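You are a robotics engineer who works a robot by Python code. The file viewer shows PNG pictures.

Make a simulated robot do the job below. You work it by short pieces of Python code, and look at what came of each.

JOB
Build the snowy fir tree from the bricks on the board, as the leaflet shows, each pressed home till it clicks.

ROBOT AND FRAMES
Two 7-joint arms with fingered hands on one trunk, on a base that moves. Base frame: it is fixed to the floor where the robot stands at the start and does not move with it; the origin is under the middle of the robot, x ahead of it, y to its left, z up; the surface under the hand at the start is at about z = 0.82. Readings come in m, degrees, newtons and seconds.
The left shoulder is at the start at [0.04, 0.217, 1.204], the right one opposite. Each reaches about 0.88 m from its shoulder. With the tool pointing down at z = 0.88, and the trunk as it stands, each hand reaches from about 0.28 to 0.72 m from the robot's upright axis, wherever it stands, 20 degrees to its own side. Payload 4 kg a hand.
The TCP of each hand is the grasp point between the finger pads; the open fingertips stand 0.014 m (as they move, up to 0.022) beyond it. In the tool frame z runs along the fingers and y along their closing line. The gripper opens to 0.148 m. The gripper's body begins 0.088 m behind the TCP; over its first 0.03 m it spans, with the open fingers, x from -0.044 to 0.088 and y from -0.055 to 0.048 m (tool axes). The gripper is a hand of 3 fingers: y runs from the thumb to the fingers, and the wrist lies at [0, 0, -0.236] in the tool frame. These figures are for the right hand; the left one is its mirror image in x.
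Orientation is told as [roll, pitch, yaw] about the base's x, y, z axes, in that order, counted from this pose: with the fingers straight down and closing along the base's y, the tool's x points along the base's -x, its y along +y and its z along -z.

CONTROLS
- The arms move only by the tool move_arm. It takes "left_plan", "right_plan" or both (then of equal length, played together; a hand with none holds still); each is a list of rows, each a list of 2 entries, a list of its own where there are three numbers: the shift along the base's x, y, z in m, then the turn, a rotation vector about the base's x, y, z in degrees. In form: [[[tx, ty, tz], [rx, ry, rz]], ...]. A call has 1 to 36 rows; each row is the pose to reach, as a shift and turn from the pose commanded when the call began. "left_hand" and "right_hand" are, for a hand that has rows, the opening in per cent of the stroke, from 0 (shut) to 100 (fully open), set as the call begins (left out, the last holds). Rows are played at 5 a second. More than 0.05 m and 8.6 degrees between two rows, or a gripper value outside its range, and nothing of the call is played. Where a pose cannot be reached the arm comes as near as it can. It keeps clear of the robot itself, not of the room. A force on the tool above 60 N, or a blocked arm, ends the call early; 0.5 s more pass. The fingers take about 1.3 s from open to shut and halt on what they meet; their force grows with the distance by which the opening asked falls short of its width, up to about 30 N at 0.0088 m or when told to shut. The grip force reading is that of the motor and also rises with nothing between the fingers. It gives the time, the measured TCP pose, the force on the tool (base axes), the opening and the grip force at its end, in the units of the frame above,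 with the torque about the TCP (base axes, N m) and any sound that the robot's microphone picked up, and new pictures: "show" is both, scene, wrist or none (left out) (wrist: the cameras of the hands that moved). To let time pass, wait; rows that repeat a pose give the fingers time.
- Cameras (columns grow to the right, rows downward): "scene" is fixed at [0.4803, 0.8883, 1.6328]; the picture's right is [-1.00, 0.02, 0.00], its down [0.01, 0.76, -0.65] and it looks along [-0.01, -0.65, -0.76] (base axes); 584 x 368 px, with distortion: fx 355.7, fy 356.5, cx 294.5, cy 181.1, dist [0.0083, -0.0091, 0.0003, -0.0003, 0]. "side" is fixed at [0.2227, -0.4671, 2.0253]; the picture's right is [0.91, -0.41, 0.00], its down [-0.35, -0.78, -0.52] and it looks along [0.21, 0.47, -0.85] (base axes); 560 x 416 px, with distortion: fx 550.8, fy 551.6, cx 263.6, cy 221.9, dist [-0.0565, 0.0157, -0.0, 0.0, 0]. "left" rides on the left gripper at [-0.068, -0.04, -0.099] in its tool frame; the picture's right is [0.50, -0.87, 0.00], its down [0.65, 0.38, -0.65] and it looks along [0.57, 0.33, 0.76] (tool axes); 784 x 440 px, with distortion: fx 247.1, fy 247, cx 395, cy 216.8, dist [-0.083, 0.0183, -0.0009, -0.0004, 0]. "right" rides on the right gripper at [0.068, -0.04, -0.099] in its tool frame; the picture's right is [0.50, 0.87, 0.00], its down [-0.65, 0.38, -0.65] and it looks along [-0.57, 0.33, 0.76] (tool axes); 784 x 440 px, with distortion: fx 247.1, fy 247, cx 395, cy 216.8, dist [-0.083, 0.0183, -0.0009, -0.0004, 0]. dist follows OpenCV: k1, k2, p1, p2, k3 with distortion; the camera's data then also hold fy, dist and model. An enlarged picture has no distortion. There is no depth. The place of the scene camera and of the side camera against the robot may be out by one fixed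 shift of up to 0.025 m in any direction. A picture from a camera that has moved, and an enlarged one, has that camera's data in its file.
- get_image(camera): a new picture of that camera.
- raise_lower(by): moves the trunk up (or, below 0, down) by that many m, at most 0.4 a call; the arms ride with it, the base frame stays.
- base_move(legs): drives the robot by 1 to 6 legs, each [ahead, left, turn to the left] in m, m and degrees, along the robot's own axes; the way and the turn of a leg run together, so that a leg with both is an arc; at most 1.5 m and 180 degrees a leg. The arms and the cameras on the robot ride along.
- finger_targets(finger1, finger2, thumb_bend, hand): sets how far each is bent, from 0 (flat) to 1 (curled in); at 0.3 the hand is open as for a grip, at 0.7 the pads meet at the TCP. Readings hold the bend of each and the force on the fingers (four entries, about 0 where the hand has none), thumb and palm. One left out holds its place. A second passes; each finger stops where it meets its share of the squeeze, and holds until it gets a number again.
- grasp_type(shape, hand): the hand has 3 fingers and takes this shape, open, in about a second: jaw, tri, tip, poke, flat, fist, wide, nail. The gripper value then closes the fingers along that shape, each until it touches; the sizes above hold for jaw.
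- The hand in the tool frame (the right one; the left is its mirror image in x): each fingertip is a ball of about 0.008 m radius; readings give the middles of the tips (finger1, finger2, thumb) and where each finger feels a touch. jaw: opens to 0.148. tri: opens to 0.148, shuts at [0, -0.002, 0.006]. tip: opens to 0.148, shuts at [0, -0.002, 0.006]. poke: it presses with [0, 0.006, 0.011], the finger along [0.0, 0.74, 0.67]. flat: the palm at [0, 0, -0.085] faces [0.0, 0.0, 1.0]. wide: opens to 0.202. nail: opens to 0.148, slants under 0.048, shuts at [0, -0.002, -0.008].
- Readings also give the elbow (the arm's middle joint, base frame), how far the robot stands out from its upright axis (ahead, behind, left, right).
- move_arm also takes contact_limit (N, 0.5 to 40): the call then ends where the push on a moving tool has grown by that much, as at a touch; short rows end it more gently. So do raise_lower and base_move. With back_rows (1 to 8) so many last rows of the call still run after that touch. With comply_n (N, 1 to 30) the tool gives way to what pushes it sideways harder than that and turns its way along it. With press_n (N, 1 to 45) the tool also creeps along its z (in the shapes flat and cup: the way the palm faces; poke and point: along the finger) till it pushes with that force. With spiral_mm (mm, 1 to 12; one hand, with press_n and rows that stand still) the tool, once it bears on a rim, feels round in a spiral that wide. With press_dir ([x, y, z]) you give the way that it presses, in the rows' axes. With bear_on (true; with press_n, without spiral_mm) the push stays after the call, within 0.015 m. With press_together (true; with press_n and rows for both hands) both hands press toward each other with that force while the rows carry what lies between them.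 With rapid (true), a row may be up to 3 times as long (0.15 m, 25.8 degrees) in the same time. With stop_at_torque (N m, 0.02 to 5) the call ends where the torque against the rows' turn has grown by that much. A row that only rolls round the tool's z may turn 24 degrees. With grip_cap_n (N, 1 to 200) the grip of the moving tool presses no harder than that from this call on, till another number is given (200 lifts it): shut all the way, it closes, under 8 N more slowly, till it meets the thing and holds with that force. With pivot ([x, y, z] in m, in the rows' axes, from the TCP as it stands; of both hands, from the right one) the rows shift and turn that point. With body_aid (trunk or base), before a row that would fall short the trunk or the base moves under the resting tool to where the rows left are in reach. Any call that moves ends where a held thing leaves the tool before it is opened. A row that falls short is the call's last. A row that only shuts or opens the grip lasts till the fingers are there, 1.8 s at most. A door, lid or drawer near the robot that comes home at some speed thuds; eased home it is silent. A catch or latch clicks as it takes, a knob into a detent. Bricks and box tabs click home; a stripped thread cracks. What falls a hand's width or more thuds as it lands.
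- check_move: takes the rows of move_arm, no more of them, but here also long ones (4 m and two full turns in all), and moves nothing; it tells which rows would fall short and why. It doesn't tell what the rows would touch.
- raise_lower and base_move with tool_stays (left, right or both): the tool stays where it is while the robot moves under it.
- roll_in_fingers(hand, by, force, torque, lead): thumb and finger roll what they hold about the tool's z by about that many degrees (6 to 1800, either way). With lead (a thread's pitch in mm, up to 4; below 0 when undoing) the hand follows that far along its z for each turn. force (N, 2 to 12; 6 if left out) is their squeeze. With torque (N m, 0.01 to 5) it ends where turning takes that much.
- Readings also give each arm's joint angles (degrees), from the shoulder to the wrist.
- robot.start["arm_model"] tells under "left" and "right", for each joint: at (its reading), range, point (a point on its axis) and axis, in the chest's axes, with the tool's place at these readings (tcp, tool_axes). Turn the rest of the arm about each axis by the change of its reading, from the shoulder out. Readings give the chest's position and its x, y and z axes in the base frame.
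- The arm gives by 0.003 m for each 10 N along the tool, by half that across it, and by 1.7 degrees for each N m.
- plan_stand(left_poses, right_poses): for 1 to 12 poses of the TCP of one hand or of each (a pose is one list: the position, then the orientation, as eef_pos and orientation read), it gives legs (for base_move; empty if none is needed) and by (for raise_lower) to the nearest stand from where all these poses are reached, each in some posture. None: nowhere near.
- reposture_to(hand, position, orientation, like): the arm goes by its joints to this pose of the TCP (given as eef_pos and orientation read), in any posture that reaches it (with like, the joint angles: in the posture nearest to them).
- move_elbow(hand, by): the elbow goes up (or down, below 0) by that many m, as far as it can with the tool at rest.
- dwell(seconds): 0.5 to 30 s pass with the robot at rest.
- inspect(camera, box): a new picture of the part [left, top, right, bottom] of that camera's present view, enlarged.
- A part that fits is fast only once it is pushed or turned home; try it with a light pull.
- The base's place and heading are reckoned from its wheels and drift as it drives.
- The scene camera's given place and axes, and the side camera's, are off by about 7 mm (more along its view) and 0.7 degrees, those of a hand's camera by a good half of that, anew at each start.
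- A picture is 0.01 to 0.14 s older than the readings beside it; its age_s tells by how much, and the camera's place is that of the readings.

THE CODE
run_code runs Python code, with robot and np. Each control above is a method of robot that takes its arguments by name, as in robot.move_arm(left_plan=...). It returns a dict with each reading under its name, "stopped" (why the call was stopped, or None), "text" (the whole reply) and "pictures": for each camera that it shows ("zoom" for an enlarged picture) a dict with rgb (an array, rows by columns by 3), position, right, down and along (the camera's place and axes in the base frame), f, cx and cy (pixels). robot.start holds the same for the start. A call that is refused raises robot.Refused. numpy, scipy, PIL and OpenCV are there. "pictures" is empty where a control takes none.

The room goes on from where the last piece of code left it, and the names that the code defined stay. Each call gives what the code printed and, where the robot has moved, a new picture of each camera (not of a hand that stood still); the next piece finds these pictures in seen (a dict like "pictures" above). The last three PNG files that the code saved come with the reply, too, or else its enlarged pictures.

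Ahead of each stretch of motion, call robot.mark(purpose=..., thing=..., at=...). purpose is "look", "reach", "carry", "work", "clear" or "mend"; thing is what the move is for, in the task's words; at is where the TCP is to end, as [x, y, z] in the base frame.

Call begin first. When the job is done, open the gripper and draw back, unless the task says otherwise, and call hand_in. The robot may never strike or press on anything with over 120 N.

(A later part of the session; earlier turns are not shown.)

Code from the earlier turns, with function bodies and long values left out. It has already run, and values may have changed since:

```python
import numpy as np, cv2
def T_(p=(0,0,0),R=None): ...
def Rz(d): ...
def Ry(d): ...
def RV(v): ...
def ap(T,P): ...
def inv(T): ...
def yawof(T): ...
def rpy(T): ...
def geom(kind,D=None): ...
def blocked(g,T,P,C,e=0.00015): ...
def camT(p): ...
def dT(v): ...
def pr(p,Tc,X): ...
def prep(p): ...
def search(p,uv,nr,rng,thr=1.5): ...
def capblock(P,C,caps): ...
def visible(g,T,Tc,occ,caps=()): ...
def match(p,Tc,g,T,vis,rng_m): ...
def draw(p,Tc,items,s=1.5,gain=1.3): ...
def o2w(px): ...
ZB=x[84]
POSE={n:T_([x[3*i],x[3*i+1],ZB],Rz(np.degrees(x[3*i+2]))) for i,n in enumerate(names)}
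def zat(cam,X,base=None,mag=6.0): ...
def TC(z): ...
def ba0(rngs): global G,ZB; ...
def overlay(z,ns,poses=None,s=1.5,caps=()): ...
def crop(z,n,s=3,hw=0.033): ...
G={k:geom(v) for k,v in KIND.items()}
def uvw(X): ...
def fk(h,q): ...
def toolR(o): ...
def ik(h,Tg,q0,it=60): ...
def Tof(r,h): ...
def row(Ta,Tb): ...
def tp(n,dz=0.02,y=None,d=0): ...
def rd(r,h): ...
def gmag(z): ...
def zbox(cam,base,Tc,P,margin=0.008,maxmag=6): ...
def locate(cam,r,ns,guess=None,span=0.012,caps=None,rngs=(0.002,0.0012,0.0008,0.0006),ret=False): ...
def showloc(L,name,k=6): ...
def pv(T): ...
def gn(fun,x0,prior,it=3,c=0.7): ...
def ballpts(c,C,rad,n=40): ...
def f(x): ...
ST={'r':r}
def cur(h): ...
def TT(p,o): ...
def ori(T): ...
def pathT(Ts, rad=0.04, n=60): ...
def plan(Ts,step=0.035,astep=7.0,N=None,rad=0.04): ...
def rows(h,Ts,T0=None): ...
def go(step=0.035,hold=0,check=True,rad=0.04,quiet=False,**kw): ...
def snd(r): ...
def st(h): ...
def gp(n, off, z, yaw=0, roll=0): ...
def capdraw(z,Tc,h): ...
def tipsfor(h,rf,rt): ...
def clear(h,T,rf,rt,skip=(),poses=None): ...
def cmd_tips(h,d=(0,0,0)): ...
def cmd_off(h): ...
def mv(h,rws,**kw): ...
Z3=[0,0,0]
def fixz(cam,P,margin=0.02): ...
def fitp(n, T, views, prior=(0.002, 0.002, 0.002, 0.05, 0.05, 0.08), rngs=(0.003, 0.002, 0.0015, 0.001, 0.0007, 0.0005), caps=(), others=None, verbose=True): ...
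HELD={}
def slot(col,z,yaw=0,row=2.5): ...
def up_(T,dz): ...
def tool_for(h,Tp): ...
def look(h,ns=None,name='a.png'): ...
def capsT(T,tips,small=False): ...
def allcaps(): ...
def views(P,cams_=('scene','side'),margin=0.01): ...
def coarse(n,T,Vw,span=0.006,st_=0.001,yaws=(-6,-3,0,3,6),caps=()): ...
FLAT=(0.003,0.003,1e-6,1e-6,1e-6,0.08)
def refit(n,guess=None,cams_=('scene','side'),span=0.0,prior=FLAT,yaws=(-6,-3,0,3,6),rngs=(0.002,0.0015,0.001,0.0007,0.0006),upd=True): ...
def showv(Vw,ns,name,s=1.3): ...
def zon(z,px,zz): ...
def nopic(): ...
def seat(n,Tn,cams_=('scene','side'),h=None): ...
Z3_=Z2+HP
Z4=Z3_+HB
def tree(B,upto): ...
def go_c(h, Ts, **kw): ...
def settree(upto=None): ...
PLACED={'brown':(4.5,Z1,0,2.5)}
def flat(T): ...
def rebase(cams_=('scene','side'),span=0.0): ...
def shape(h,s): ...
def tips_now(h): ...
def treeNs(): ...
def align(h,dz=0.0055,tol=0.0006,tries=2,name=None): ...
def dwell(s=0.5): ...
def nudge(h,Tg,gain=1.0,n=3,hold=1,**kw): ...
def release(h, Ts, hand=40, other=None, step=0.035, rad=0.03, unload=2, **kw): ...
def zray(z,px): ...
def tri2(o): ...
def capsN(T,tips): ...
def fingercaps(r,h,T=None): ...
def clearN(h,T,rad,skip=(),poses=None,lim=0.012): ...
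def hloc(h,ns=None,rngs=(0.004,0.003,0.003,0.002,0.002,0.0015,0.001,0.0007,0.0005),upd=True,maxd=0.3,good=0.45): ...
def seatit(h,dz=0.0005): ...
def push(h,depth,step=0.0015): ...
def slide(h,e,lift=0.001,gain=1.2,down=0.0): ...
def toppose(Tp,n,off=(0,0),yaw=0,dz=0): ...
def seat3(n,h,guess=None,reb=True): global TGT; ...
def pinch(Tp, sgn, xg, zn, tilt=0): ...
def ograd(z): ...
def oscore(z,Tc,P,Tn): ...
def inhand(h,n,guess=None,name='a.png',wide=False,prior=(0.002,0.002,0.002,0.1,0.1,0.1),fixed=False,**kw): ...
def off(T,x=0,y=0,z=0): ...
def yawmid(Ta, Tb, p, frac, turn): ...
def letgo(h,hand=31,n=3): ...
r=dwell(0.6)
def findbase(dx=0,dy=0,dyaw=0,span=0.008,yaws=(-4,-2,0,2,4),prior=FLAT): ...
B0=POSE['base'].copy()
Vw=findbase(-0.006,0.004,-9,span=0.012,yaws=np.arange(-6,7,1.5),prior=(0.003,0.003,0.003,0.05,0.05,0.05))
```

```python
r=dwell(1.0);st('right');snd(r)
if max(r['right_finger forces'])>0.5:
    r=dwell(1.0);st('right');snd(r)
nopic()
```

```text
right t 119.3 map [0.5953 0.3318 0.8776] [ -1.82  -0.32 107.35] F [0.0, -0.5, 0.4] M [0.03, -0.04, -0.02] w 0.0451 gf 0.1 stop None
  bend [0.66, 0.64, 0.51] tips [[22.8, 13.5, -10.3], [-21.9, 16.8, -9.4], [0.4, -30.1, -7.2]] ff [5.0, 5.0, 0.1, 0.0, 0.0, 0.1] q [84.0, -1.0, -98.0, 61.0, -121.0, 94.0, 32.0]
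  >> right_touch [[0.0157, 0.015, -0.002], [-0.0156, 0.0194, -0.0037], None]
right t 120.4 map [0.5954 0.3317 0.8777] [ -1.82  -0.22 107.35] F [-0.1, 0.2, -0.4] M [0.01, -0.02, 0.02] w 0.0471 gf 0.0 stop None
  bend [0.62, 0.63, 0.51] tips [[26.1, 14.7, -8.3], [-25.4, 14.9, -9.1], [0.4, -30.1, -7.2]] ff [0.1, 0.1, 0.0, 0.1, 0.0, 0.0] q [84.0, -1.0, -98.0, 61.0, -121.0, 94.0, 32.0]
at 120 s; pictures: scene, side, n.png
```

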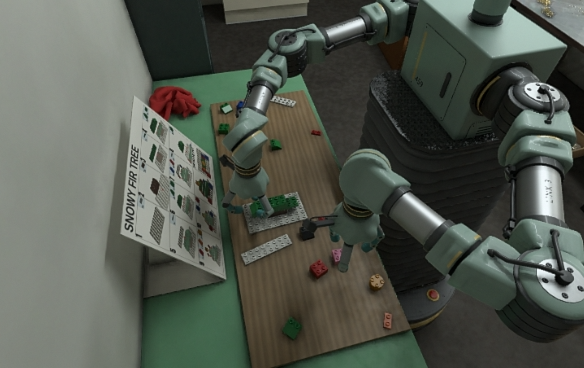

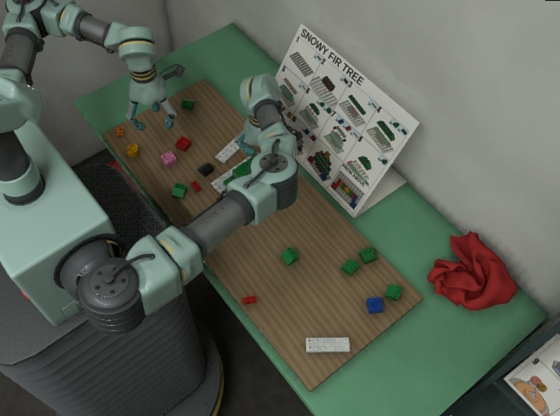

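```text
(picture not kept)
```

```python
POSE['base']=B0.copy();Vw=findbase(-0.004,0,0,span=0.008,yaws=np.arange(-6,7,1.5));print(pv(inv(B0)@POSE['base']))
Tg=pinch(POSE['sE']@T_(R=Rz(-2)),1,0.002,0.008);Th=up_(Tg,0.027)
TR=up_(pinch(POSE['sA'],-1,0.002,0.004),0.034)
robot.mark(purpose='reach',thing='green slope',at=Tg[:3,3].tolist())
r=shape('left','nail')
r=go(right=[up_(cur('right'),0.05),up_(TR,0.05),TR],left=[up_(Th,0.05),Th],left_hand=30,rad=0.04)
Vw=rebase();refit('sE');refit('rL');hloc('left');print(pv(inv(Th)@cur('left')))
for n in ('g28','g24','sB'): seat(n,slot(*PLACED[n]))
settree();showv(Vw,[],'a.png',1.4)
```

```text
base fit res 0.16 n 1300 d [-0.  -0.5 -0. ] [-0.  -0.  -0.5] sd [0.07 0.07 0.  ]
    [0.5376 0.3138 0.8324] [-0.   -0.   16.83]
([-4.0, 0.5, 0.0], [-0.0, 0.0, -0.5])
left t 121.3 map [0.3684 0.4987 0.9578] [-3.90e-01  2.00e-02  3.97e+01] F [-0.4, 0.1, -0.4] M [0.0, 0.01, 0.01] w 0.1407 gf 0.0 stop None
  bend [0.3, 0.3, 0.32] tips [[-70.4, 39.9, 6.0], [70.1, 41.3, 5.7], [0.0, -81.3, 5.7]] ff [0.0, 0.0, 0.0, 0.0, 0.1, 0.1] q [89.0, 59.0, -90.0, 127.0, -126.0, 108.0, -32.0]
left t 126.1 map [0.3554 0.3365 0.8685] [  0.17  -0.37 -44.1 ] F [0.4, 0.2, 0.7] M [0.0, -0.02, -0.04] w 0.0426 gf 0.2 stop None
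  bend [0.62, 0.62, 0.51] tips [[-25.8, 15.1, -7.8], [25.8, 15.2, -7.5], [-0.1, -29.6, -7.9]] ff [0.0, 0.0, 0.0, 0.0, 0.1, 0.1] q [84.0, 33.0, -106.0, 133.0, -136.0, 95.0, -76.0]
  err ([-0.4, 0.0, 2.2], [-0.14, -0.39, -0.01])
right t 126.1 map [0.5557 0.0586 0.8686] [ -0.3   -0.31 100.75] F [-0.8, -0.4, -0.4] M [-0.04, 0.01, 0.0] w 0.0471 gf 0.0 stop None
  bend [0.62, 0.62, 0.51] tips [[26.1, 14.7, -8.3], [-25.4, 14.9, -9.1], [0.2, -30.7, -8.4]] ff [0.0, 0.1, 0.1, 0.1, 0.0, 0.1] q [84.0, 42.0, -101.0, 110.0, -127.0, 93.0, 45.0]
  err ([-0.1, 0.2, -0.8], [0.36, -0.24, -0.1])
base fit res 0.19 n 1932 d [-0.  -0.1 -0. ] [ 0. -0. -0.] sd [0.05 0.05 0.  ]
    [0.5376 0.3137 0.8324] [ 0.   -0.   16.82]
sE fit res 0.2 n 321 d [ 0. -0.  0.] [ 0.  -0.  -0.2] sd [0.13 0.13 0.  ]
    [0.3639 0.3449 0.8324] [ 0.   -0.   47.74]
rL fit res 0.22 n 184 d [ 0.1 -0.  -0. ] [ 0.   0.  -0.1] sd [0.16 0.19 0.  ]
    [0.4097 0.3446 0.8324] [0.   0.   9.09]
left loc ['w28', 'sE', 'rL', 'pink'] res 0.64 n 1117 corr [ 0.3 -0.1 -0.3] -> [0.3557 0.3364 0.8682] [-0.05, -0.27, -44.17]
([-0.0, -0.1, -1.9], [0.05, -0.27, 0.08])
g28 fit res 0.22 n 577 d [-0.   0.1 -0. ] [0.  0.  0.1] sd [0.12 0.16 0.2 ]
    [0.5376 0.3137 0.8579] [4.000e-02 1.000e-02 1.689e+01]
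  seat g28 ([-0.0, 0.1, -0.0], [0.04, 0.01, 0.07])
g24 fit res 0.2 n 834 d [ 0.  0. -0.] [-0.1 -0.   0.1] sd [0.1  0.14 0.11]
    [0.5377 0.3137 0.8643] [-0.08 -0.03 16.91]
  seat g24 ([0.0, 0.0, -0.0], [-0.08, -0.03, 0.09])
sB fit res 0.32 n 349 d [-0.  -0.2  0.1] [-0.1 -0.  -0.1] sd [0.14 0.2  0.2 ]
    [0.5835 0.3278 0.8645] [-1.1000e-01 -2.0000e-02 -1.6325e+02]
  seat sB ([-0.0, -0.2, 0.1], [-0.11, -0.02, -0.07])
at 126 s; pictures: scene, right, left, side, a.png
```

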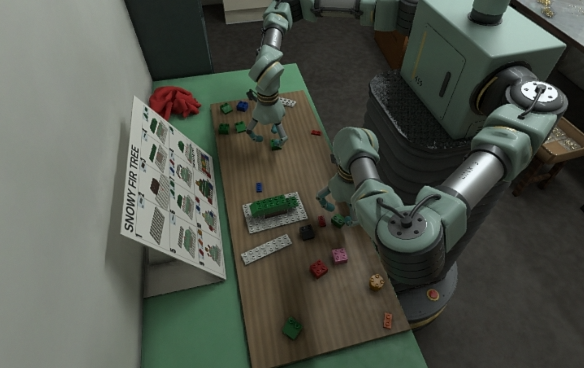

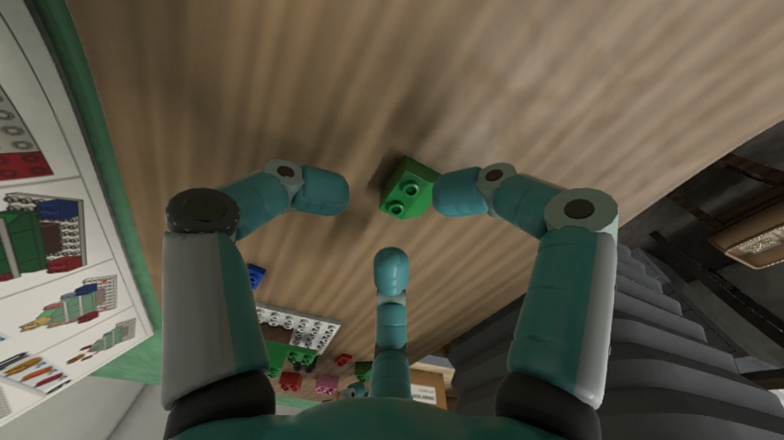

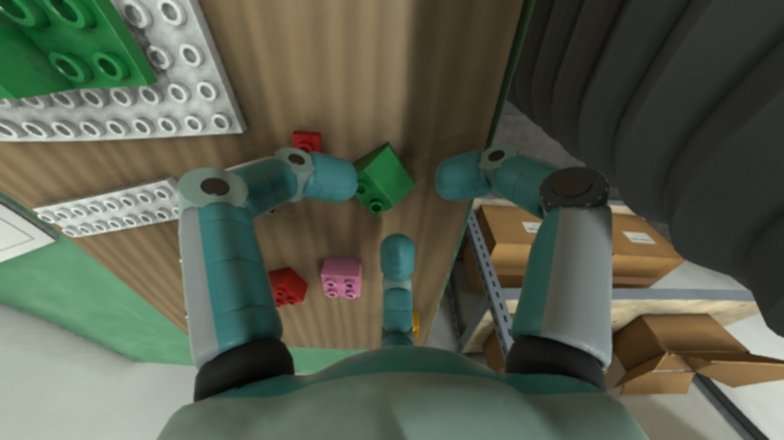

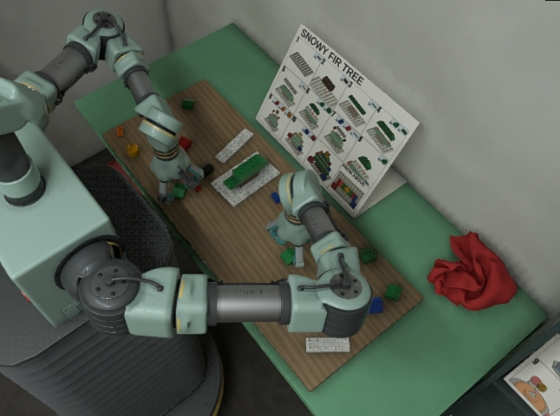

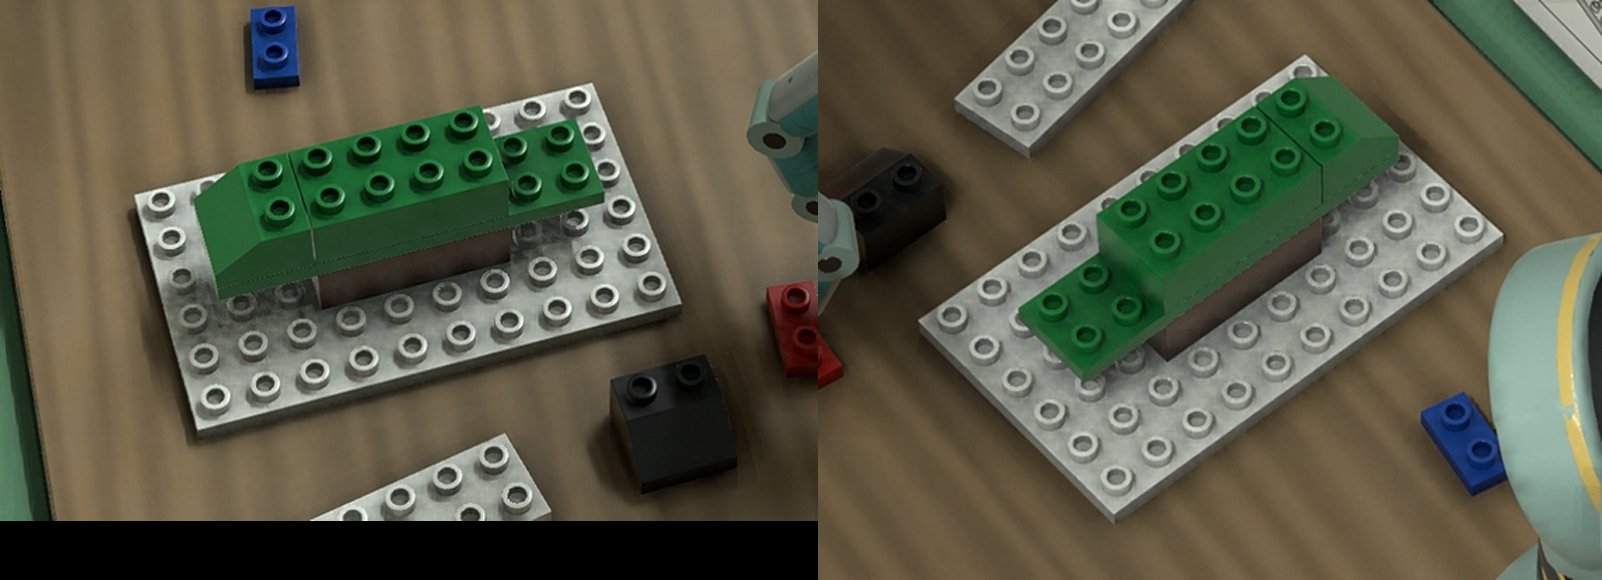

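```python
refit('w28');refit('black');hloc('left')
Tg=pinch(POSE['sE']@T_(R=Rz(-2)),1,0.002,0.008)
r=go(left=[Tg],step=0.012,quiet=True);hloc('left');print(pv(inv(Tg)@cur('left')),r['left_force'])
r=mv('left',[([0,0,d],Z3) for d in (0,0,0,0.0005,0.001,0.0015,0.002,0.002)],hand=21,grip_cap_n=6)
hloc('left',[m for m in POSE if m!='sE']);inhand('left','sE');
```

```text
w28 fit res 0.14 n 1518 d [ 0.1  0.4 -0. ] [ 0.  -0.  -0.4] sd [0.06 0.05 0.  ]
    [0.5538 0.4276 0.8324] [-0.   -0.   27.14]
black fit res 0.22 n 328 d [-0.7 -0.1 -0. ] [-0.   0.   1.2] sd [0.13 0.15 0.  ]
    [0.4518 0.3839 0.8324] [ -0.    -0.   -72.82]
left loc ['w28', 'sE', 'pink'] res 0.27 n 1097 corr [-0.1  0.4 -0.5] -> [0.3556 0.3368 0.8678] [0.05, -0.28, -44.18]
left loc ['w28', 'sE', 'rL', 'pink'] res 0.31 n 1146 corr [ 0.3  0.6 -0.2] -> [0.3558 0.3368 0.8401] [-0.0, -0.12, -44.09]
([0.2, 0.3, -0.7], [0.0, -0.12, -0.17]) [0.8, 0.4, -0.2]
left t 130.8 map [0.3569 0.3381 0.8404] [ -0.    -0.22 -44.09] F [1.2, 0.4, 3.4] M [0.03, 0.0, 0.0] w 0.0317 gf 0.1 stop None
  bend [0.65, 0.65, 0.55] tips [[-22.5, 11.7, -8.2], [22.0, 11.7, -7.5], [-0.1, -23.2, -7.8]] ff [0.6, 0.6, 0.0, 0.0, 0.0, 0.0] q [82.0, 33.0, -108.0, 131.0, -139.0, 93.0, -75.0]
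  >> left_touch [[-0.0159, 0.0146, -0.0007], [0.0153, 0.0133, -0.0013], None]
left loc ['w28', 'pink'] res 0.26 n 949 corr [-1.3 -0.9  1.5] -> [0.3555 0.3372 0.8418] [0.02, -0.15, -44.15]
  held sE res 0.4 inl 111 / 148 tool [-0.2 11.  -9.6] [ 0.1  0.5 90. ] map [0.3631 0.3452 0.8323] [-0.   0.4 45.8]
at 131 s; pictures: scene, left, side, a.png
```

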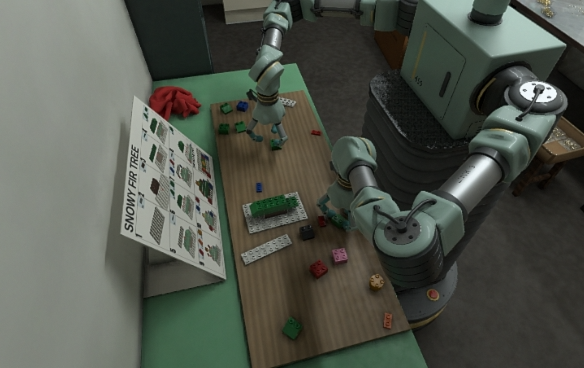

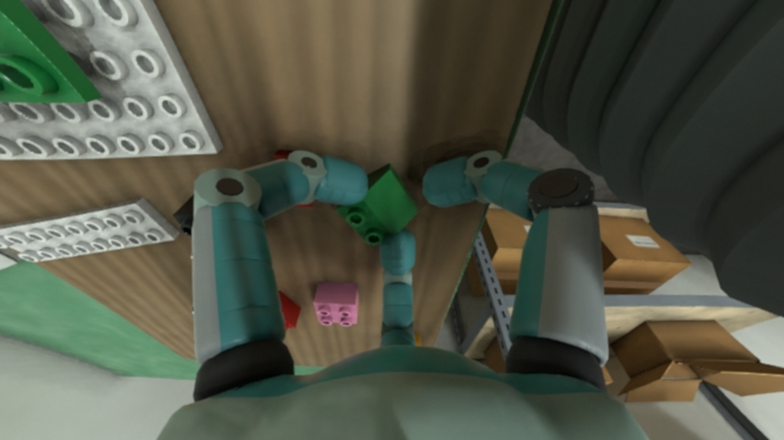

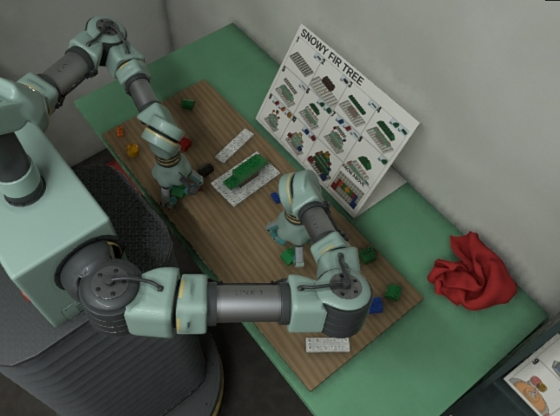

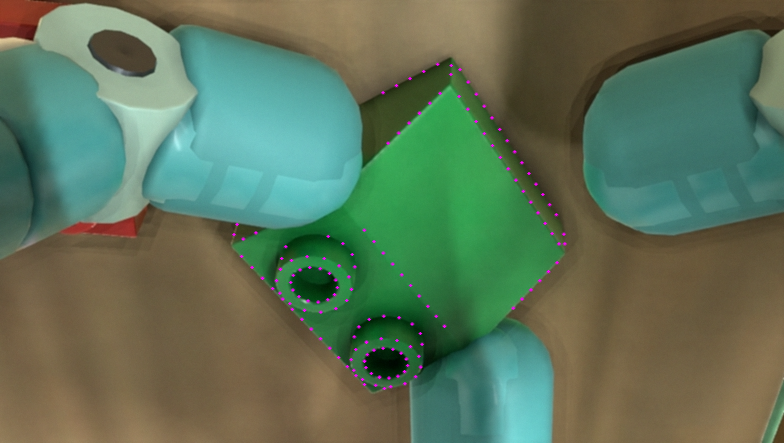

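```python
def waitgrip(h,f=2.0,n=4):
    for i in range(n):
        if min(ST['r'][h+'_finger forces'][:2])>=f: break
        r=dwell(0.8);print('  wait',r['time'],r[h+'_finger forces'],r[h+'_force'],r[h+'_width'])
waitgrip('left')
TGT=slot(1.5,Z3_,0)
robot.mark(purpose='carry',thing='green slope',at=tool_for('left',TGT)[:3,3].tolist())
r=mv('left',[([0,0,d],Z3) for d in (0.003,0.009,0.018,0.028)])
hloc('left',[m for m in POSE if m!='sE']);inhand('left','sE');
```

```text
wait 131.6 [0.6, 0.6, 0.1, 0.1, 0.0, 0.0] [-0.1, -0.1, 1.7] 0.0317
  wait 132.4 [0.6, 0.6, 0.0, 0.0, 0.0, 0.0] [1.0, 0.5, 3.2] 0.0317
  wait 133.2 [0.6, 0.6, 0.0, 0.1, 0.0, 0.0] [0.7, 0.3, 3.2] 0.0317
  wait 134.0 [0.7, 0.7, 0.0, 0.1, 0.1, 0.0] [0.0, 0.3, 1.8] 0.0317
left t 135.3 map [0.3542 0.3371 0.8708] [ 2.000e-02 -1.500e-01 -4.425e+01] F [-0.2, 0.2, 0.2] M [-0.01, -0.01, -0.01] w 0.0316 gf 0.0 stop None
  bend [0.66, 0.66, 0.55] tips [[-22.5, 11.7, -8.2], [22.0, 11.7, -7.5], [-0.4, -24.5, -7.9]] ff [1.9, 1.9, 0.1, 0.0, 0.0, 0.0] q [85.0, 33.0, -106.0, 133.0, -135.0, 95.0, -76.0]
  >> left_touch [[-0.0158, 0.0127, 0.0006], [0.0159, 0.0132, 0.0001], None]
left loc ['w28', 'rL', 'pink'] res 0.24 n 1015 corr [ 1.9  0.3 -1.9] -> [0.3561 0.3374 0.8689] [0.01, -0.16, -44.17]
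  held sE res 0.23 inl 114 / 138 tool [  0.1   9.9 -15.4] [-0.3 -0.7 89. ] map [0.3631 0.3444 0.8535] [-0.4 -0.7 44.8]
at 135 s; pictures: scene, left, side, a.png
```

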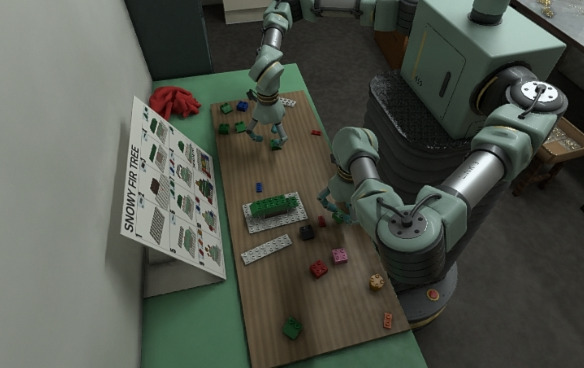

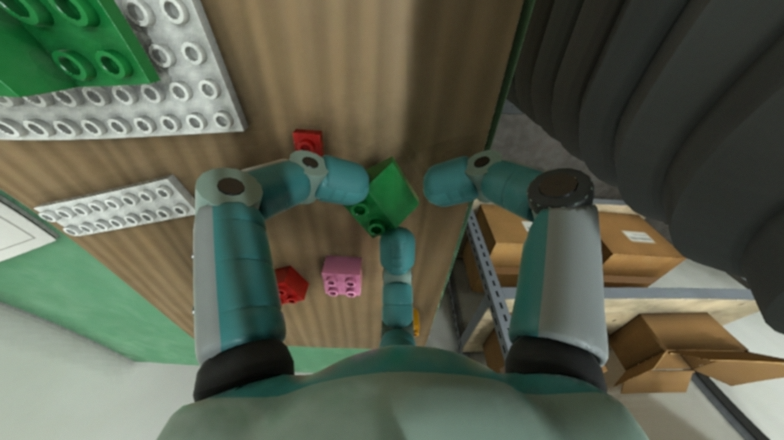

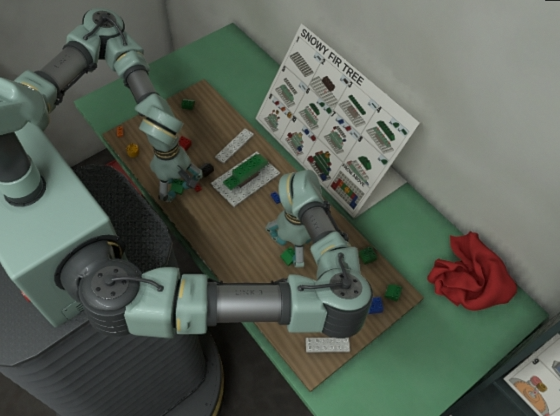

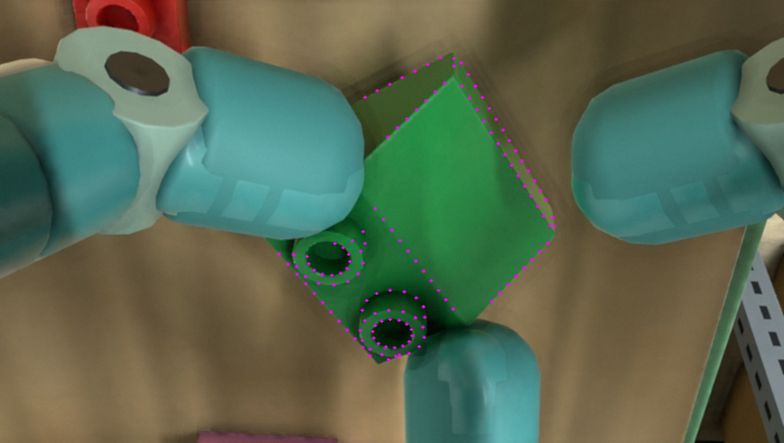

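```python
def carry(h,offs=(-0.004,0,0.010),lift=0.028,turn=None,name='a.png',mid=None):
    n=HELD[h][0];Th=tool_for(h,off(TGT,*offs));T0=cur(h)
    print('at seat',ori(Th),clearN(h,tool_for(h,TGT),0.030,[n]))
    turn=turn if turn is not None else (ori(Th)[2]-ori(T0)[2]+180)%360-180
    zc=Th[2,3]+lift;d=Th[:2,3]-T0[:2,3]
    ws=[yawmid(T0,Th,[T0[0,3]+0.05*d[0],T0[1,3]+0.05*d[1],max(zc,T0[2,3]+0.005)],0.08,turn)]
    if abs(turn)>150: ws.append(yawmid(T0,Th,[T0[0,3]+0.5*d[0],T0[1,3]+0.5*d[1],zc+0.01],0.55,turn))
    r=go(**{h:ws+[up_(Th,lift),Th]},rad=0.025,hold=1)
    return look(h,treeNs(),name=name)
def toseat(h,xo=-0.0004):
    r=nudge(h,tool_for(h,off(TGT,xo,0,0.0058)),1.0,n=3,hold=0)
    L,e=look(h,treeNs(),name=None)
    if np.hypot(e[0,3],e[1,3])>0.0018:
        r=nudge(h,tool_for(h,off(TGT,xo,0,0.0055)),0.9,n=2,hold=1);L,e=look(h,treeNs(),name=None)
    return seatit(h,0.0015)
def centred(e): return np.hypot(e[0,3],e[1,3])<0.00055 and e[2,3]<0.0041
L,e=carry('left')
robot.mark(purpose='work',thing='green slope',at=tool_for('left',TGT)[:3,3].tolist())
if L['res']<0.5 and abs(e[:2,3]).max()<0.008: e=toseat('left')
```

```text
at seat [ -0.68   0.27 -72.15] [('g24', 6.8, 0)]
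left t 137.7 map [0.48   0.2949 0.8875] [ -0.79   0.54 -72.17] F [-0.9, -0.7, 0.1] M [0.01, -0.01, 0.02] w 0.0316 gf 0.0 stop None
  bend [0.66, 0.66, 0.55] tips [[-22.5, 11.7, -8.2], [20.6, 11.7, -7.7], [-0.4, -24.5, -7.9]] ff [5.9, 6.1, 0.0, 0.0, 0.0, 0.0] q [91.0, 19.0, -105.0, 105.0, -120.0, 90.0, -118.0]
  err ([1.4, -0.9, -2.4], [0.22, 0.18, -0.02])
  >> left_touch [[-0.016, 0.0145, 0.0], [0.016, 0.0147, -0.0005], None]
left loc ['base', 'g28', 'g24'] res 0.32 n 689 corr [-1.6 -0.1  2. ] -> [0.4784 0.2948 0.8895] [-0.77, 0.59, -72.19]
  held sE res 0.25 inl 109 / 133 tool [  0.5  10.3 -15.4] [-0.2 -2.  89.3] map [0.4881 0.2976 0.874 ] [ 0.4 -1.3 17. ]
  vs target ([-4.1, -1.1, 9.7], [0.36, -1.27, 0.23])
nudge [ 3.5  2.3 -3.6] [-0.7   1.11 -0.23] F [0.1, 0.8, -0.5] ff [8.1, 8.0, 0.1, 0.0, 0.0, 0.1] None None
left loc ['base', 'g28', 'g24'] res 0.35 n 691 corr [ 1.  -0.1 -1. ] -> [0.4818 0.2971 0.8861] [-1.9, 0.14, -72.26]
  held sE res 0.32 inl 112 / 136 tool [  0.2   9.9 -15.2] [ 0.6 -1.8 90.8] map [0.4908 0.2998 0.8706] [ 0.8  0.1 18.5]
  vs target ([-0.8, 0.3, 6.3], [0.8, 0.11, 1.7])
nudge [ 0.7  0.4 -4.8] [-0.73 -0.33 -1.7 ] F [-0.2, 0.6, 4.4] ff [11.5, 11.6, 0.0, 0.1, 0.0, 0.0] None None
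left loc ['base', 'g28', 'g24'] res 0.3 n 691 corr [-0.1 -0.8  0. ] -> [0.4829 0.2974 0.8829] [-1.86, -0.61, -73.84]
  held sE res 0.29 inl 112 / 135 tool [  0.2   9.5 -14.7] [-0.6 -0.5 90.3] map [0.4917 0.2995 0.8679] [-1.2  1.4 16.5]
  vs target ([-0.1, -0.3, 3.5], [-1.21, 1.37, -0.31])
at 140 s; pictures: scene, left, side, a.png
```

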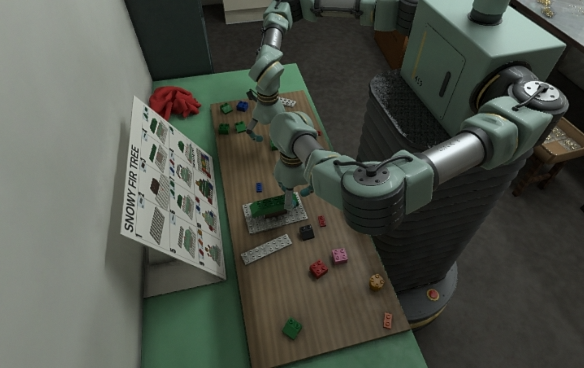

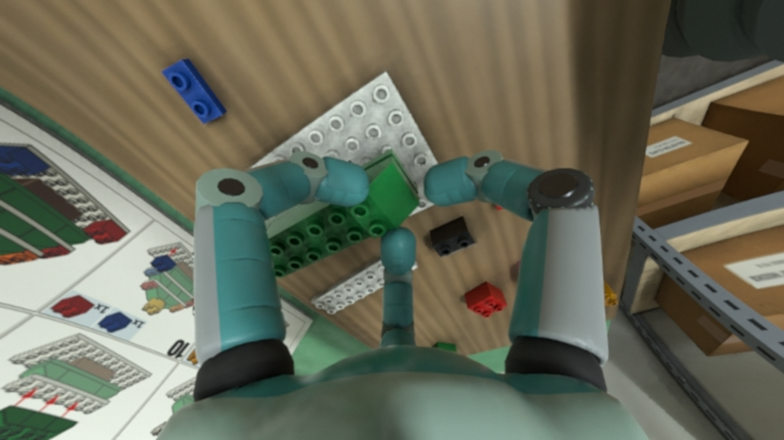

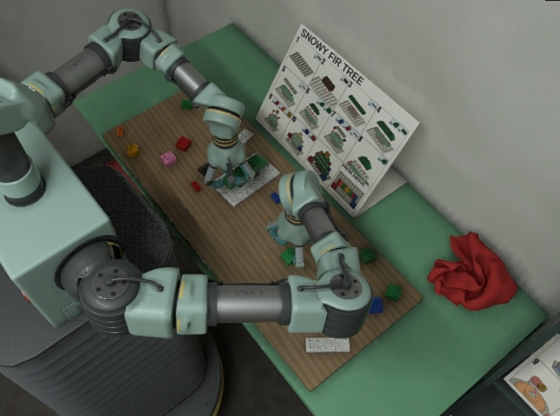

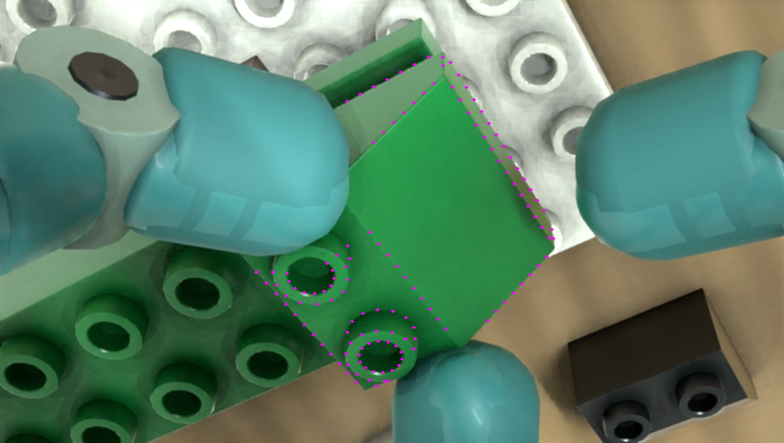

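```python
hd=push('left',0.0105,0.0021)
if not hd and ST['r']['left_force'][2]<20: hd=push('left',0.003)
L,e=look('left',treeNs())
```

```text
left t 142.2 map [0.4853 0.2968 0.8768] [ -1.66  -0.81 -73.84] F [-3.0, 0.5, 13.1] M [0.03, -0.15, 0.06] w 0.032 gf 0.0 stop None
  bend [0.66, 0.66, 0.55] tips [[-21.6, 10.9, -8.8], [21.8, 11.0, -8.4], [-0.4, -24.5, -7.9]] ff [16.5, 17.2, 0.0, 0.0, 0.0, 0.0] q [89.0, 20.0, -106.0, 103.0, -119.0, 88.0, -122.0]
  >> left_touch [[-0.0162, 0.013, -0.0007], [0.0157, 0.013, -0.0003], None]
left t 143.3 map [0.4848 0.2964 0.8731] [ -1.66  -0.81 -73.84] F [-2.6, -0.5, 11.9] M [0.09, -0.16, 0.0] w 0.032 gf 0.1 stop None
  bend [0.66, 0.65, 0.55] tips [[-22.1, 12.4, -8.2], [21.8, 12.1, -8.5], [-0.4, -24.5, -7.9]] ff [18.2, 19.4, 0.0, 0.0, 0.0, 0.0] q [89.0, 20.0, -106.0, 102.0, -119.0, 88.0, -122.0]
  >> left_touch [[-0.0154, 0.0135, -0.003], [0.0155, 0.0133, -0.0008], None]
left loc ['base', 'g28', 'g24'] res 0.34 n 669 corr [-0.8  0.9  0.7] -> [0.484  0.2973 0.8738] [-1.63, -0.8, -73.83]
  held sE res 0.28 inl 129 / 150 tool [-0.4  8.4 -9.1] [ 0.5 -0.5 90.5] map [0.4918 0.2998 0.8645] [-0.2  1.1 16.6]
  vs target ([0.1, 0.0, 0.1], [-0.24, 1.11, -0.2])
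at 143 s; pictures: scene, left, side, a.png
```

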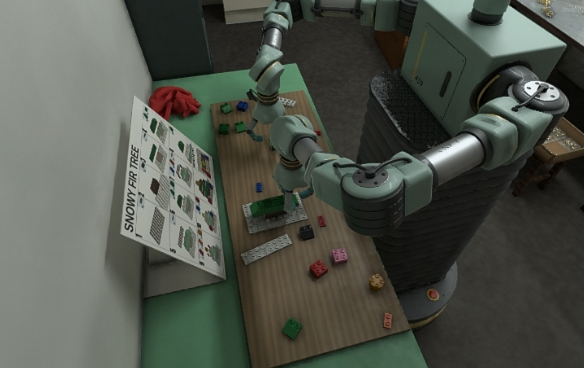

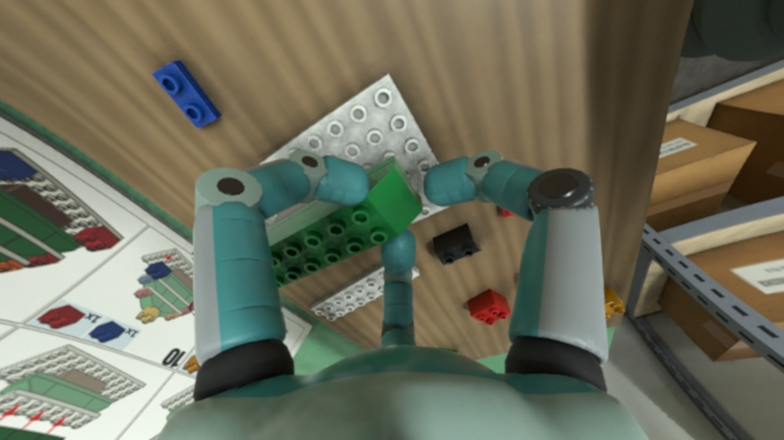

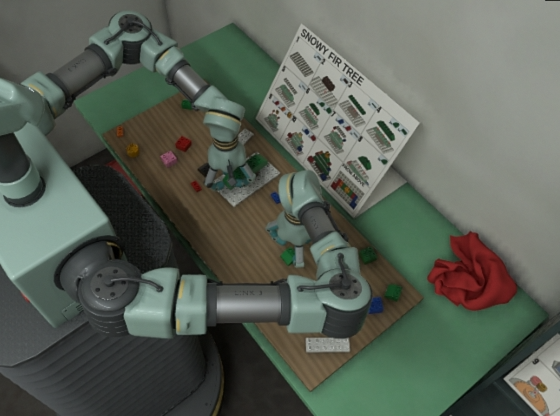

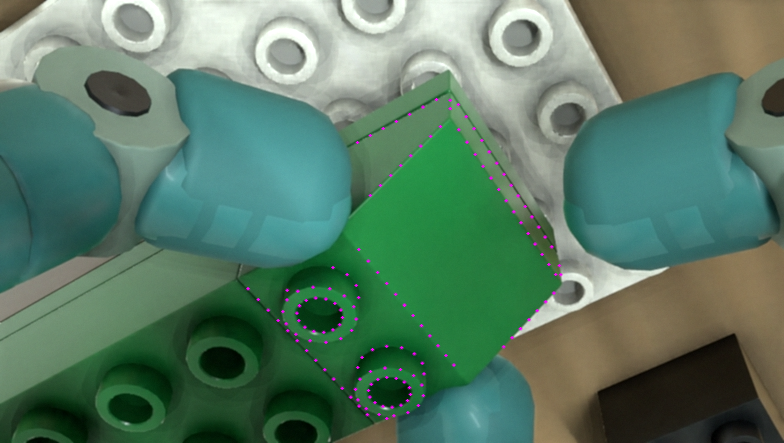

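```python
hd=push('left',0.004,0.0004)
L,e=look('left',treeNs(),name=None);nopic()
```

```text
left t 145.5 map [0.4823 0.2984 0.8721] [ -1.53  -0.8  -73.73] F [-3.3, 2.2, 13.8] M [0.1, -0.21, 0.08] w 0.0319 gf 0.0 stop None
  bend [0.65, 0.66, 0.55] tips [[-22.0, 11.9, -6.8], [21.8, 12.1, -8.5], [-0.4, -24.5, -7.9]] ff [21.5, 24.6, 0.1, 0.0, 0.1, 0.0] q [88.0, 20.0, -106.0, 102.0, -119.0, 88.0, -121.0]
  >> left_touch [[-0.0163, 0.0148, -0.0009], [0.0164, 0.0133, -0.0013], None]
  >> heard click
left loc ['base', 'g28', 'g24'] res 0.34 n 629 corr [ 1.3 -0.8 -0.4] -> [0.4836 0.2976 0.8717] [-1.52, -0.81, -73.76]
  held sE res 0.31 inl 133 / 155 tool [ 0.2  8.6 -7. ] [ 0.6 -1.1 90.3] map [0.4918 0.2997 0.8645] [-0.2  0.4 16.5]
  vs target ([0.1, -0.1, 0.1], [-0.21, 0.45, -0.31])
at 146 s; pictures: scene, side, n.png
```

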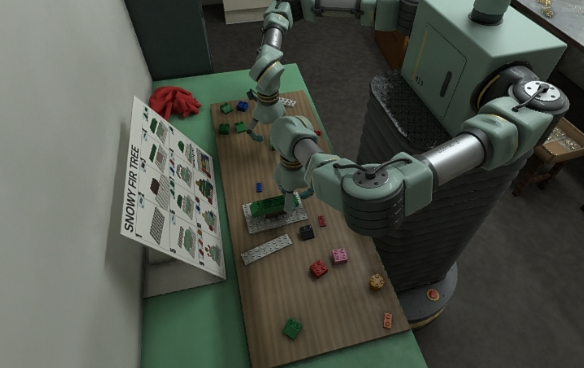

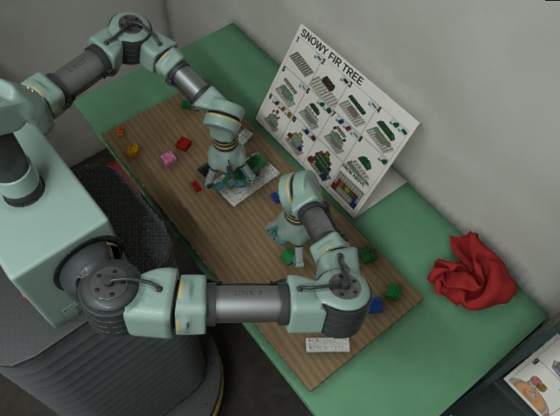

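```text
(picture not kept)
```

```python
def unpinch(h,hand=30,keep=0.003):
    o=cmd_off(h).mean(0)/1000;HELD.pop(h,None);f=max(ST['r'][h+'_finger forces'][:2])
    d=np.array([0,0,max(0,-o[2]-keep)]);n=int(np.clip(np.ceil(f/8/0.2)-3,3,20));print('cmd off',(o*1e3).round(1),'rows',n)
    r=mv(h,[(d*min(1,(i+1)/3),Z3) for i in range(n)],hand=hand)
    for i in range(4):
        if max(r[h+'_finger forces'])<0.4: break
        r=dwell(0.6);print('  wait',r[h+'_finger forces'],r[h+'_width'])
    return r
PLACED['sE']=(1.5,Z3_,0,2.5);settree()
robot.mark(purpose='clear',thing='green slope',at=up_(cur('left'),0.04)[:3,3].tolist())
B0=POSE['base'].copy();r=unpinch('left');st('left')
Vw=findbase(0,0,0,span=0.006,yaws=np.arange(-4.5,5,1.5));print(pv(inv(B0)@POSE['base']))
Tg=gp('w28',(0,0.007),ZB+0.002);print(clearN('left',Tg,0.032,['w28']));nopic()
```

```text
cmd off [ 0.5 -0.4 -6.8] rows 13
left t 148.7 map [0.4847 0.2967 0.8702] [ -1.92  -0.81 -73.86] F [0.4, 0.5, 1.2] M [0.01, -0.03, 0.03] w 0.0443 gf 0.0 stop None
  bend [0.66, 0.64, 0.51] tips [[-21.9, 11.8, -9.2], [24.3, 13.6, -8.7], [0.0, -31.1, -8.1]] ff [1.0, 0.8, 0.0, 0.0, 0.1, 0.0] q [88.0, 20.0, -106.0, 102.0, -119.0, 88.0, -122.0]
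  >> left_touch [[-0.0154, 0.0115, -0.0097], [0.0167, 0.0139, -0.0083], None]
  wait [0.1, 0.1, 0.0, 0.1, 0.0, 0.0] 0.0462
left t 149.3 map [0.4845 0.2967 0.8698] [ -1.92  -0.81 -73.86] F [0.0, 0.7, 0.1] M [-0.03, -0.03, -0.01] w 0.0462 gf 0.0 stop None
  bend [0.63, 0.62, 0.51] tips [[-24.4, 14.1, -8.2], [25.9, 14.0, -7.8], [0.0, -31.1, -8.1]] ff [0.1, 0.1, 0.0, 0.1, 0.0, 0.0] q [88.0, 20.0, -106.0, 102.0, -119.0, 88.0, -122.0]
base fit res 0.26 n 1577 d [-0.5  0.5 -0. ] [-0. -0. -0.] sd [0.06 0.06 0.  ]
    [0.5389 0.3146 0.8324] [-0.   -0.   15.28]
([1.5, 0.5, -0.0], [-0.0, 0.0, -1.54])
[('base', 2.2, 7)]
at 149 s; pictures: scene, left, side, n.png
```

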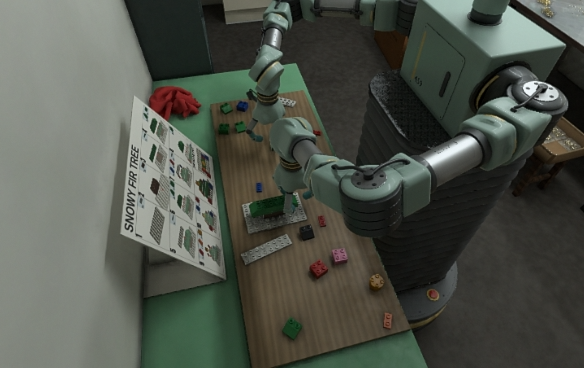

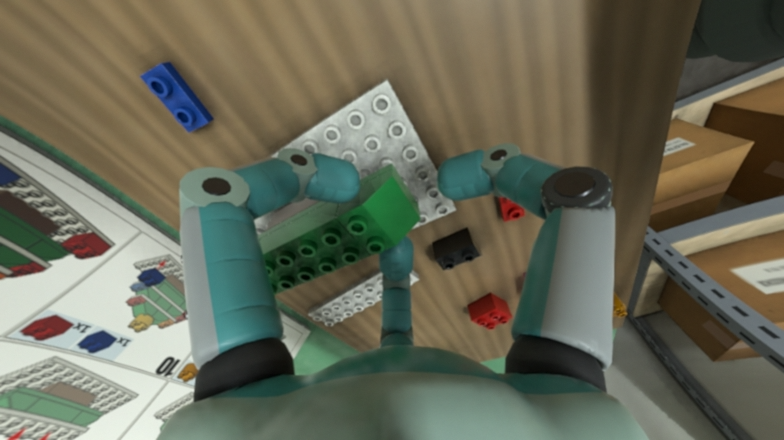

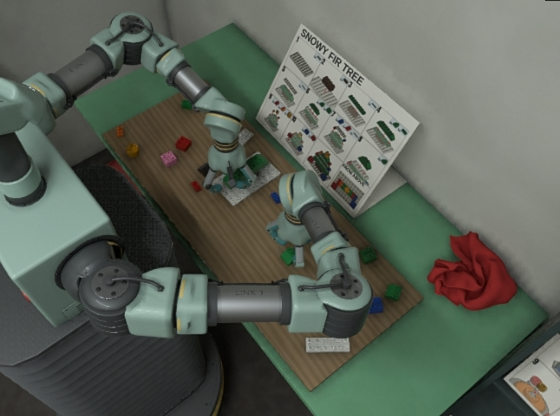

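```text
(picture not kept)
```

```python
Tg=gp('w28',(0,0.0075),ZB+0.0012);Th=up_(Tg,0.016)
robot.mark(purpose='reach',thing='white 2x8 plate',at=Tg[:3,3].tolist())
T0=cur('left');w1=up_(T0,0.045);w2=up_(Th,0.062)
r=go(left=[w1,w2,Th],left_hand=33,rad=0.022,quiet=True)
rebase();refit('w28');hloc('left');print(pv(inv(Th)@cur('left')))
Tg=gp('w28',(0,0.0075),ZB+0.0012)
r=go(left=[Tg],step=0.008);hloc('left');print(pv(inv(Tg)@cur('left')));nopic()
```

```text
base fit res 0.18 n 1037 d [-0.  -0.1 -0. ] [ 0. -0. -0.] sd [0.07 0.07 0.  ]
    [0.5389 0.3145 0.8324] [ 0.   -0.   15.27]
w28 fit res 0.14 n 812 d [0. 0. 0.] [ 0. -0. -0.] sd [0.08 0.08 0.  ]
    [0.5538 0.4277 0.8324] [ 0.   -0.   27.13]
left loc ['w28', 'g28', 'g24', 'sB', 'sE', 'sF', 'black', 'rL', 'r22'] res 0.46 n 1868 corr [ 0.2 -0.5  0.7] -> [0.5497 0.4352 0.849 ] [0.04, 0.47, 27.15]
([0.2, 1.1, 0.5], [-0.04, 0.47, -0.0])
left t 155.2 map [0.5498 0.4342 0.8336] [-0.06 -0.43 27.15] F [-0.5, -0.1, -0.9] M [0.01, 0.04, -0.02] w 0.0485 gf 0.1 stop None
  bend [0.6, 0.6, 0.49] tips [[-28.2, 15.9, -7.7], [28.1, 15.6, -7.1], [-0.7, -32.9, -8.2]] ff [0.0, 0.0, 0.0, 0.0, 0.0, 0.0] q [79.0, 29.0, -96.0, 83.0, -127.0, 92.0, -50.0]
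  err ([-0.7, -0.2, 0.1], [0.14, -0.41, 0.02])
left loc ['w28', 'g28', 'g24', 'sB', 'sE', 'sF', 'black', 'r22'] res 0.49 n 1856 corr [ 0.9  0.7 -0.8] -> [0.5507 0.4349 0.8329] [0.01, -0.41, 27.15]
([-0.5, 0.4, 0.7], [-0.01, -0.41, -0.02])
at 155 s; pictures: scene, left, side, n.png
```

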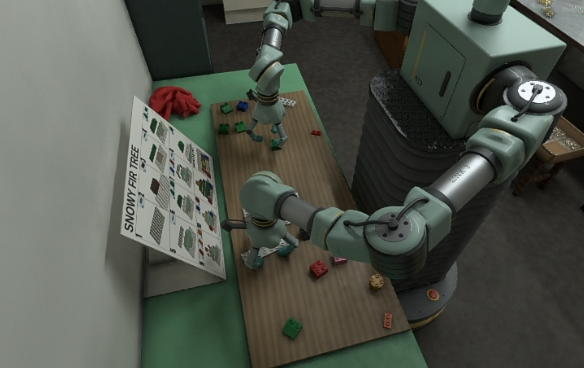

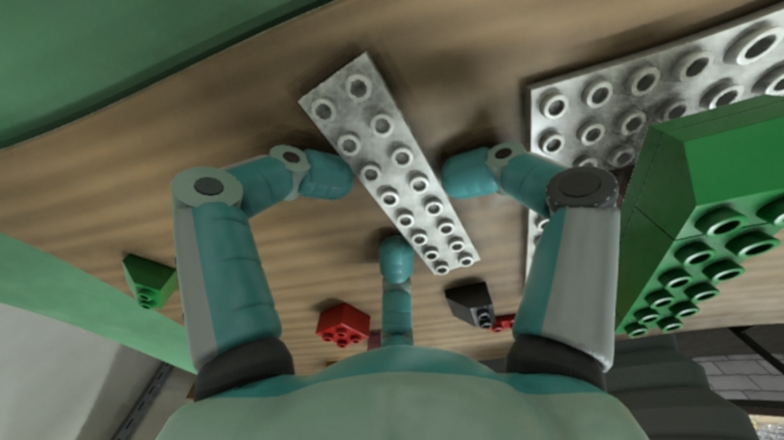

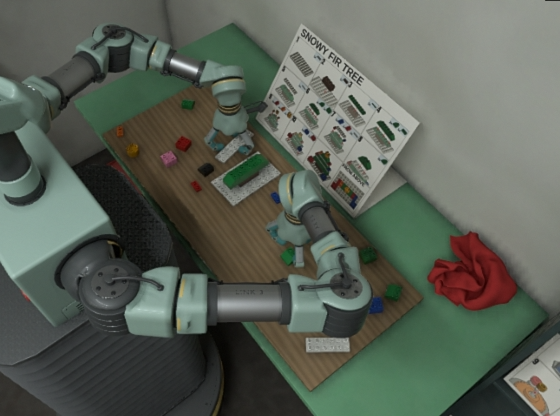

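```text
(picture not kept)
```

```python
r=mv('left',[([0,0,-0.0018],Z3)]*4,hand=26,grip_cap_n=6)
hloc('left',[m for m in POSE if m!='w28']);inhand('left','w28',name=None)
TGT=slot(4.5,Z4)
robot.mark(purpose='carry',thing='white 2x8 plate',at=tool_for('left',TGT)[:3,3].tolist())
if min(r['left_finger forces'][i] for i in (0,1,4))>0.4:
    r=mv('left',[([0,0,d],Z3) for d in (0.004,0.011,0.019,0.028)])
    hloc('left',[m for m in POSE if m!='w28']);inhand('left','w28',guess=cur('left')@T_([0,0,0.0025])@HELD['left'][1]);
else: nopic()
```

```text
left t 156.2 map [0.5516 0.4348 0.8339] [-0.09 -0.51 27.15] F [0.1, -0.7, 5.6] M [-0.07, -0.02, 0.0] w 0.0396 gf 3.8 stop None
  bend [0.65, 0.65, 0.53] tips [[-21.9, 15.6, -8.7], [21.7, 14.9, -9.2], [0.1, -27.2, -8.1]] ff [1.1, 1.3, 0.0, 0.1, 2.7, 0.0] q [79.0, 29.0, -96.0, 83.0, -127.0, 92.0, -50.0]
  >> left_touch [[-0.0207, 0.0091, -0.0027], [0.0202, 0.0088, -0.0013], [-0.0004, -0.0226, -0.0004]]
left loc ['g28', 'g24', 'sB', 'sE', 'sF', 'black', 'r22'] res 0.58 n 1211 corr [-0.2 -0.4 -0.2] -> [0.5514 0.4344 0.8337] [-0.1, -0.59, 27.15]
  held w28 res 0.26 inl 625 / 732 tool [-0.5 -6.6 -1.2] [ 0.2  0.5 -0. ] map [0.554  0.4283 0.8325] [ 0.1 -0.1 27.1]
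left t 157.5 map [0.5517 0.434  0.8585] [ 0.   -0.59 27.15] F [0.2, 0.7, 0.0] M [0.01, 0.02, 0.02] w 0.0381 gf 0.7 stop None
  bend [0.65, 0.64, 0.53] tips [[-21.8, 14.2, -9.3], [23.0, 15.3, -8.4], [0.1, -27.2, -8.1]] ff [3.4, 1.2, 0.1, 0.0, 1.7, 0.0] q [82.0, 30.0, -96.0, 85.0, -126.0, 94.0, -50.0]
  >> left_touch [[-0.022, 0.009, -0.0033], [0.0208, 0.0085, -0.0011], [-0.0004, -0.0219, -0.001]]
left loc ['base', 'g28', 'g24', 'sB', 'sE', 'sF', 'black', 'rL', 'r22'] res 0.57 n 1521 corr [-1.3  1.   0.2] -> [0.5505 0.435  0.8587] [0.04, -0.56, 27.13]
  held w28 res 0.25 inl 613 / 725 tool [ 0.5 -6.3 -3.1] [ 0.2 -0.8  0.7] map [0.5538 0.4296 0.8556] [ 0.2 -1.3 27.8]
at 158 s; pictures: scene, left, side, a.png
```

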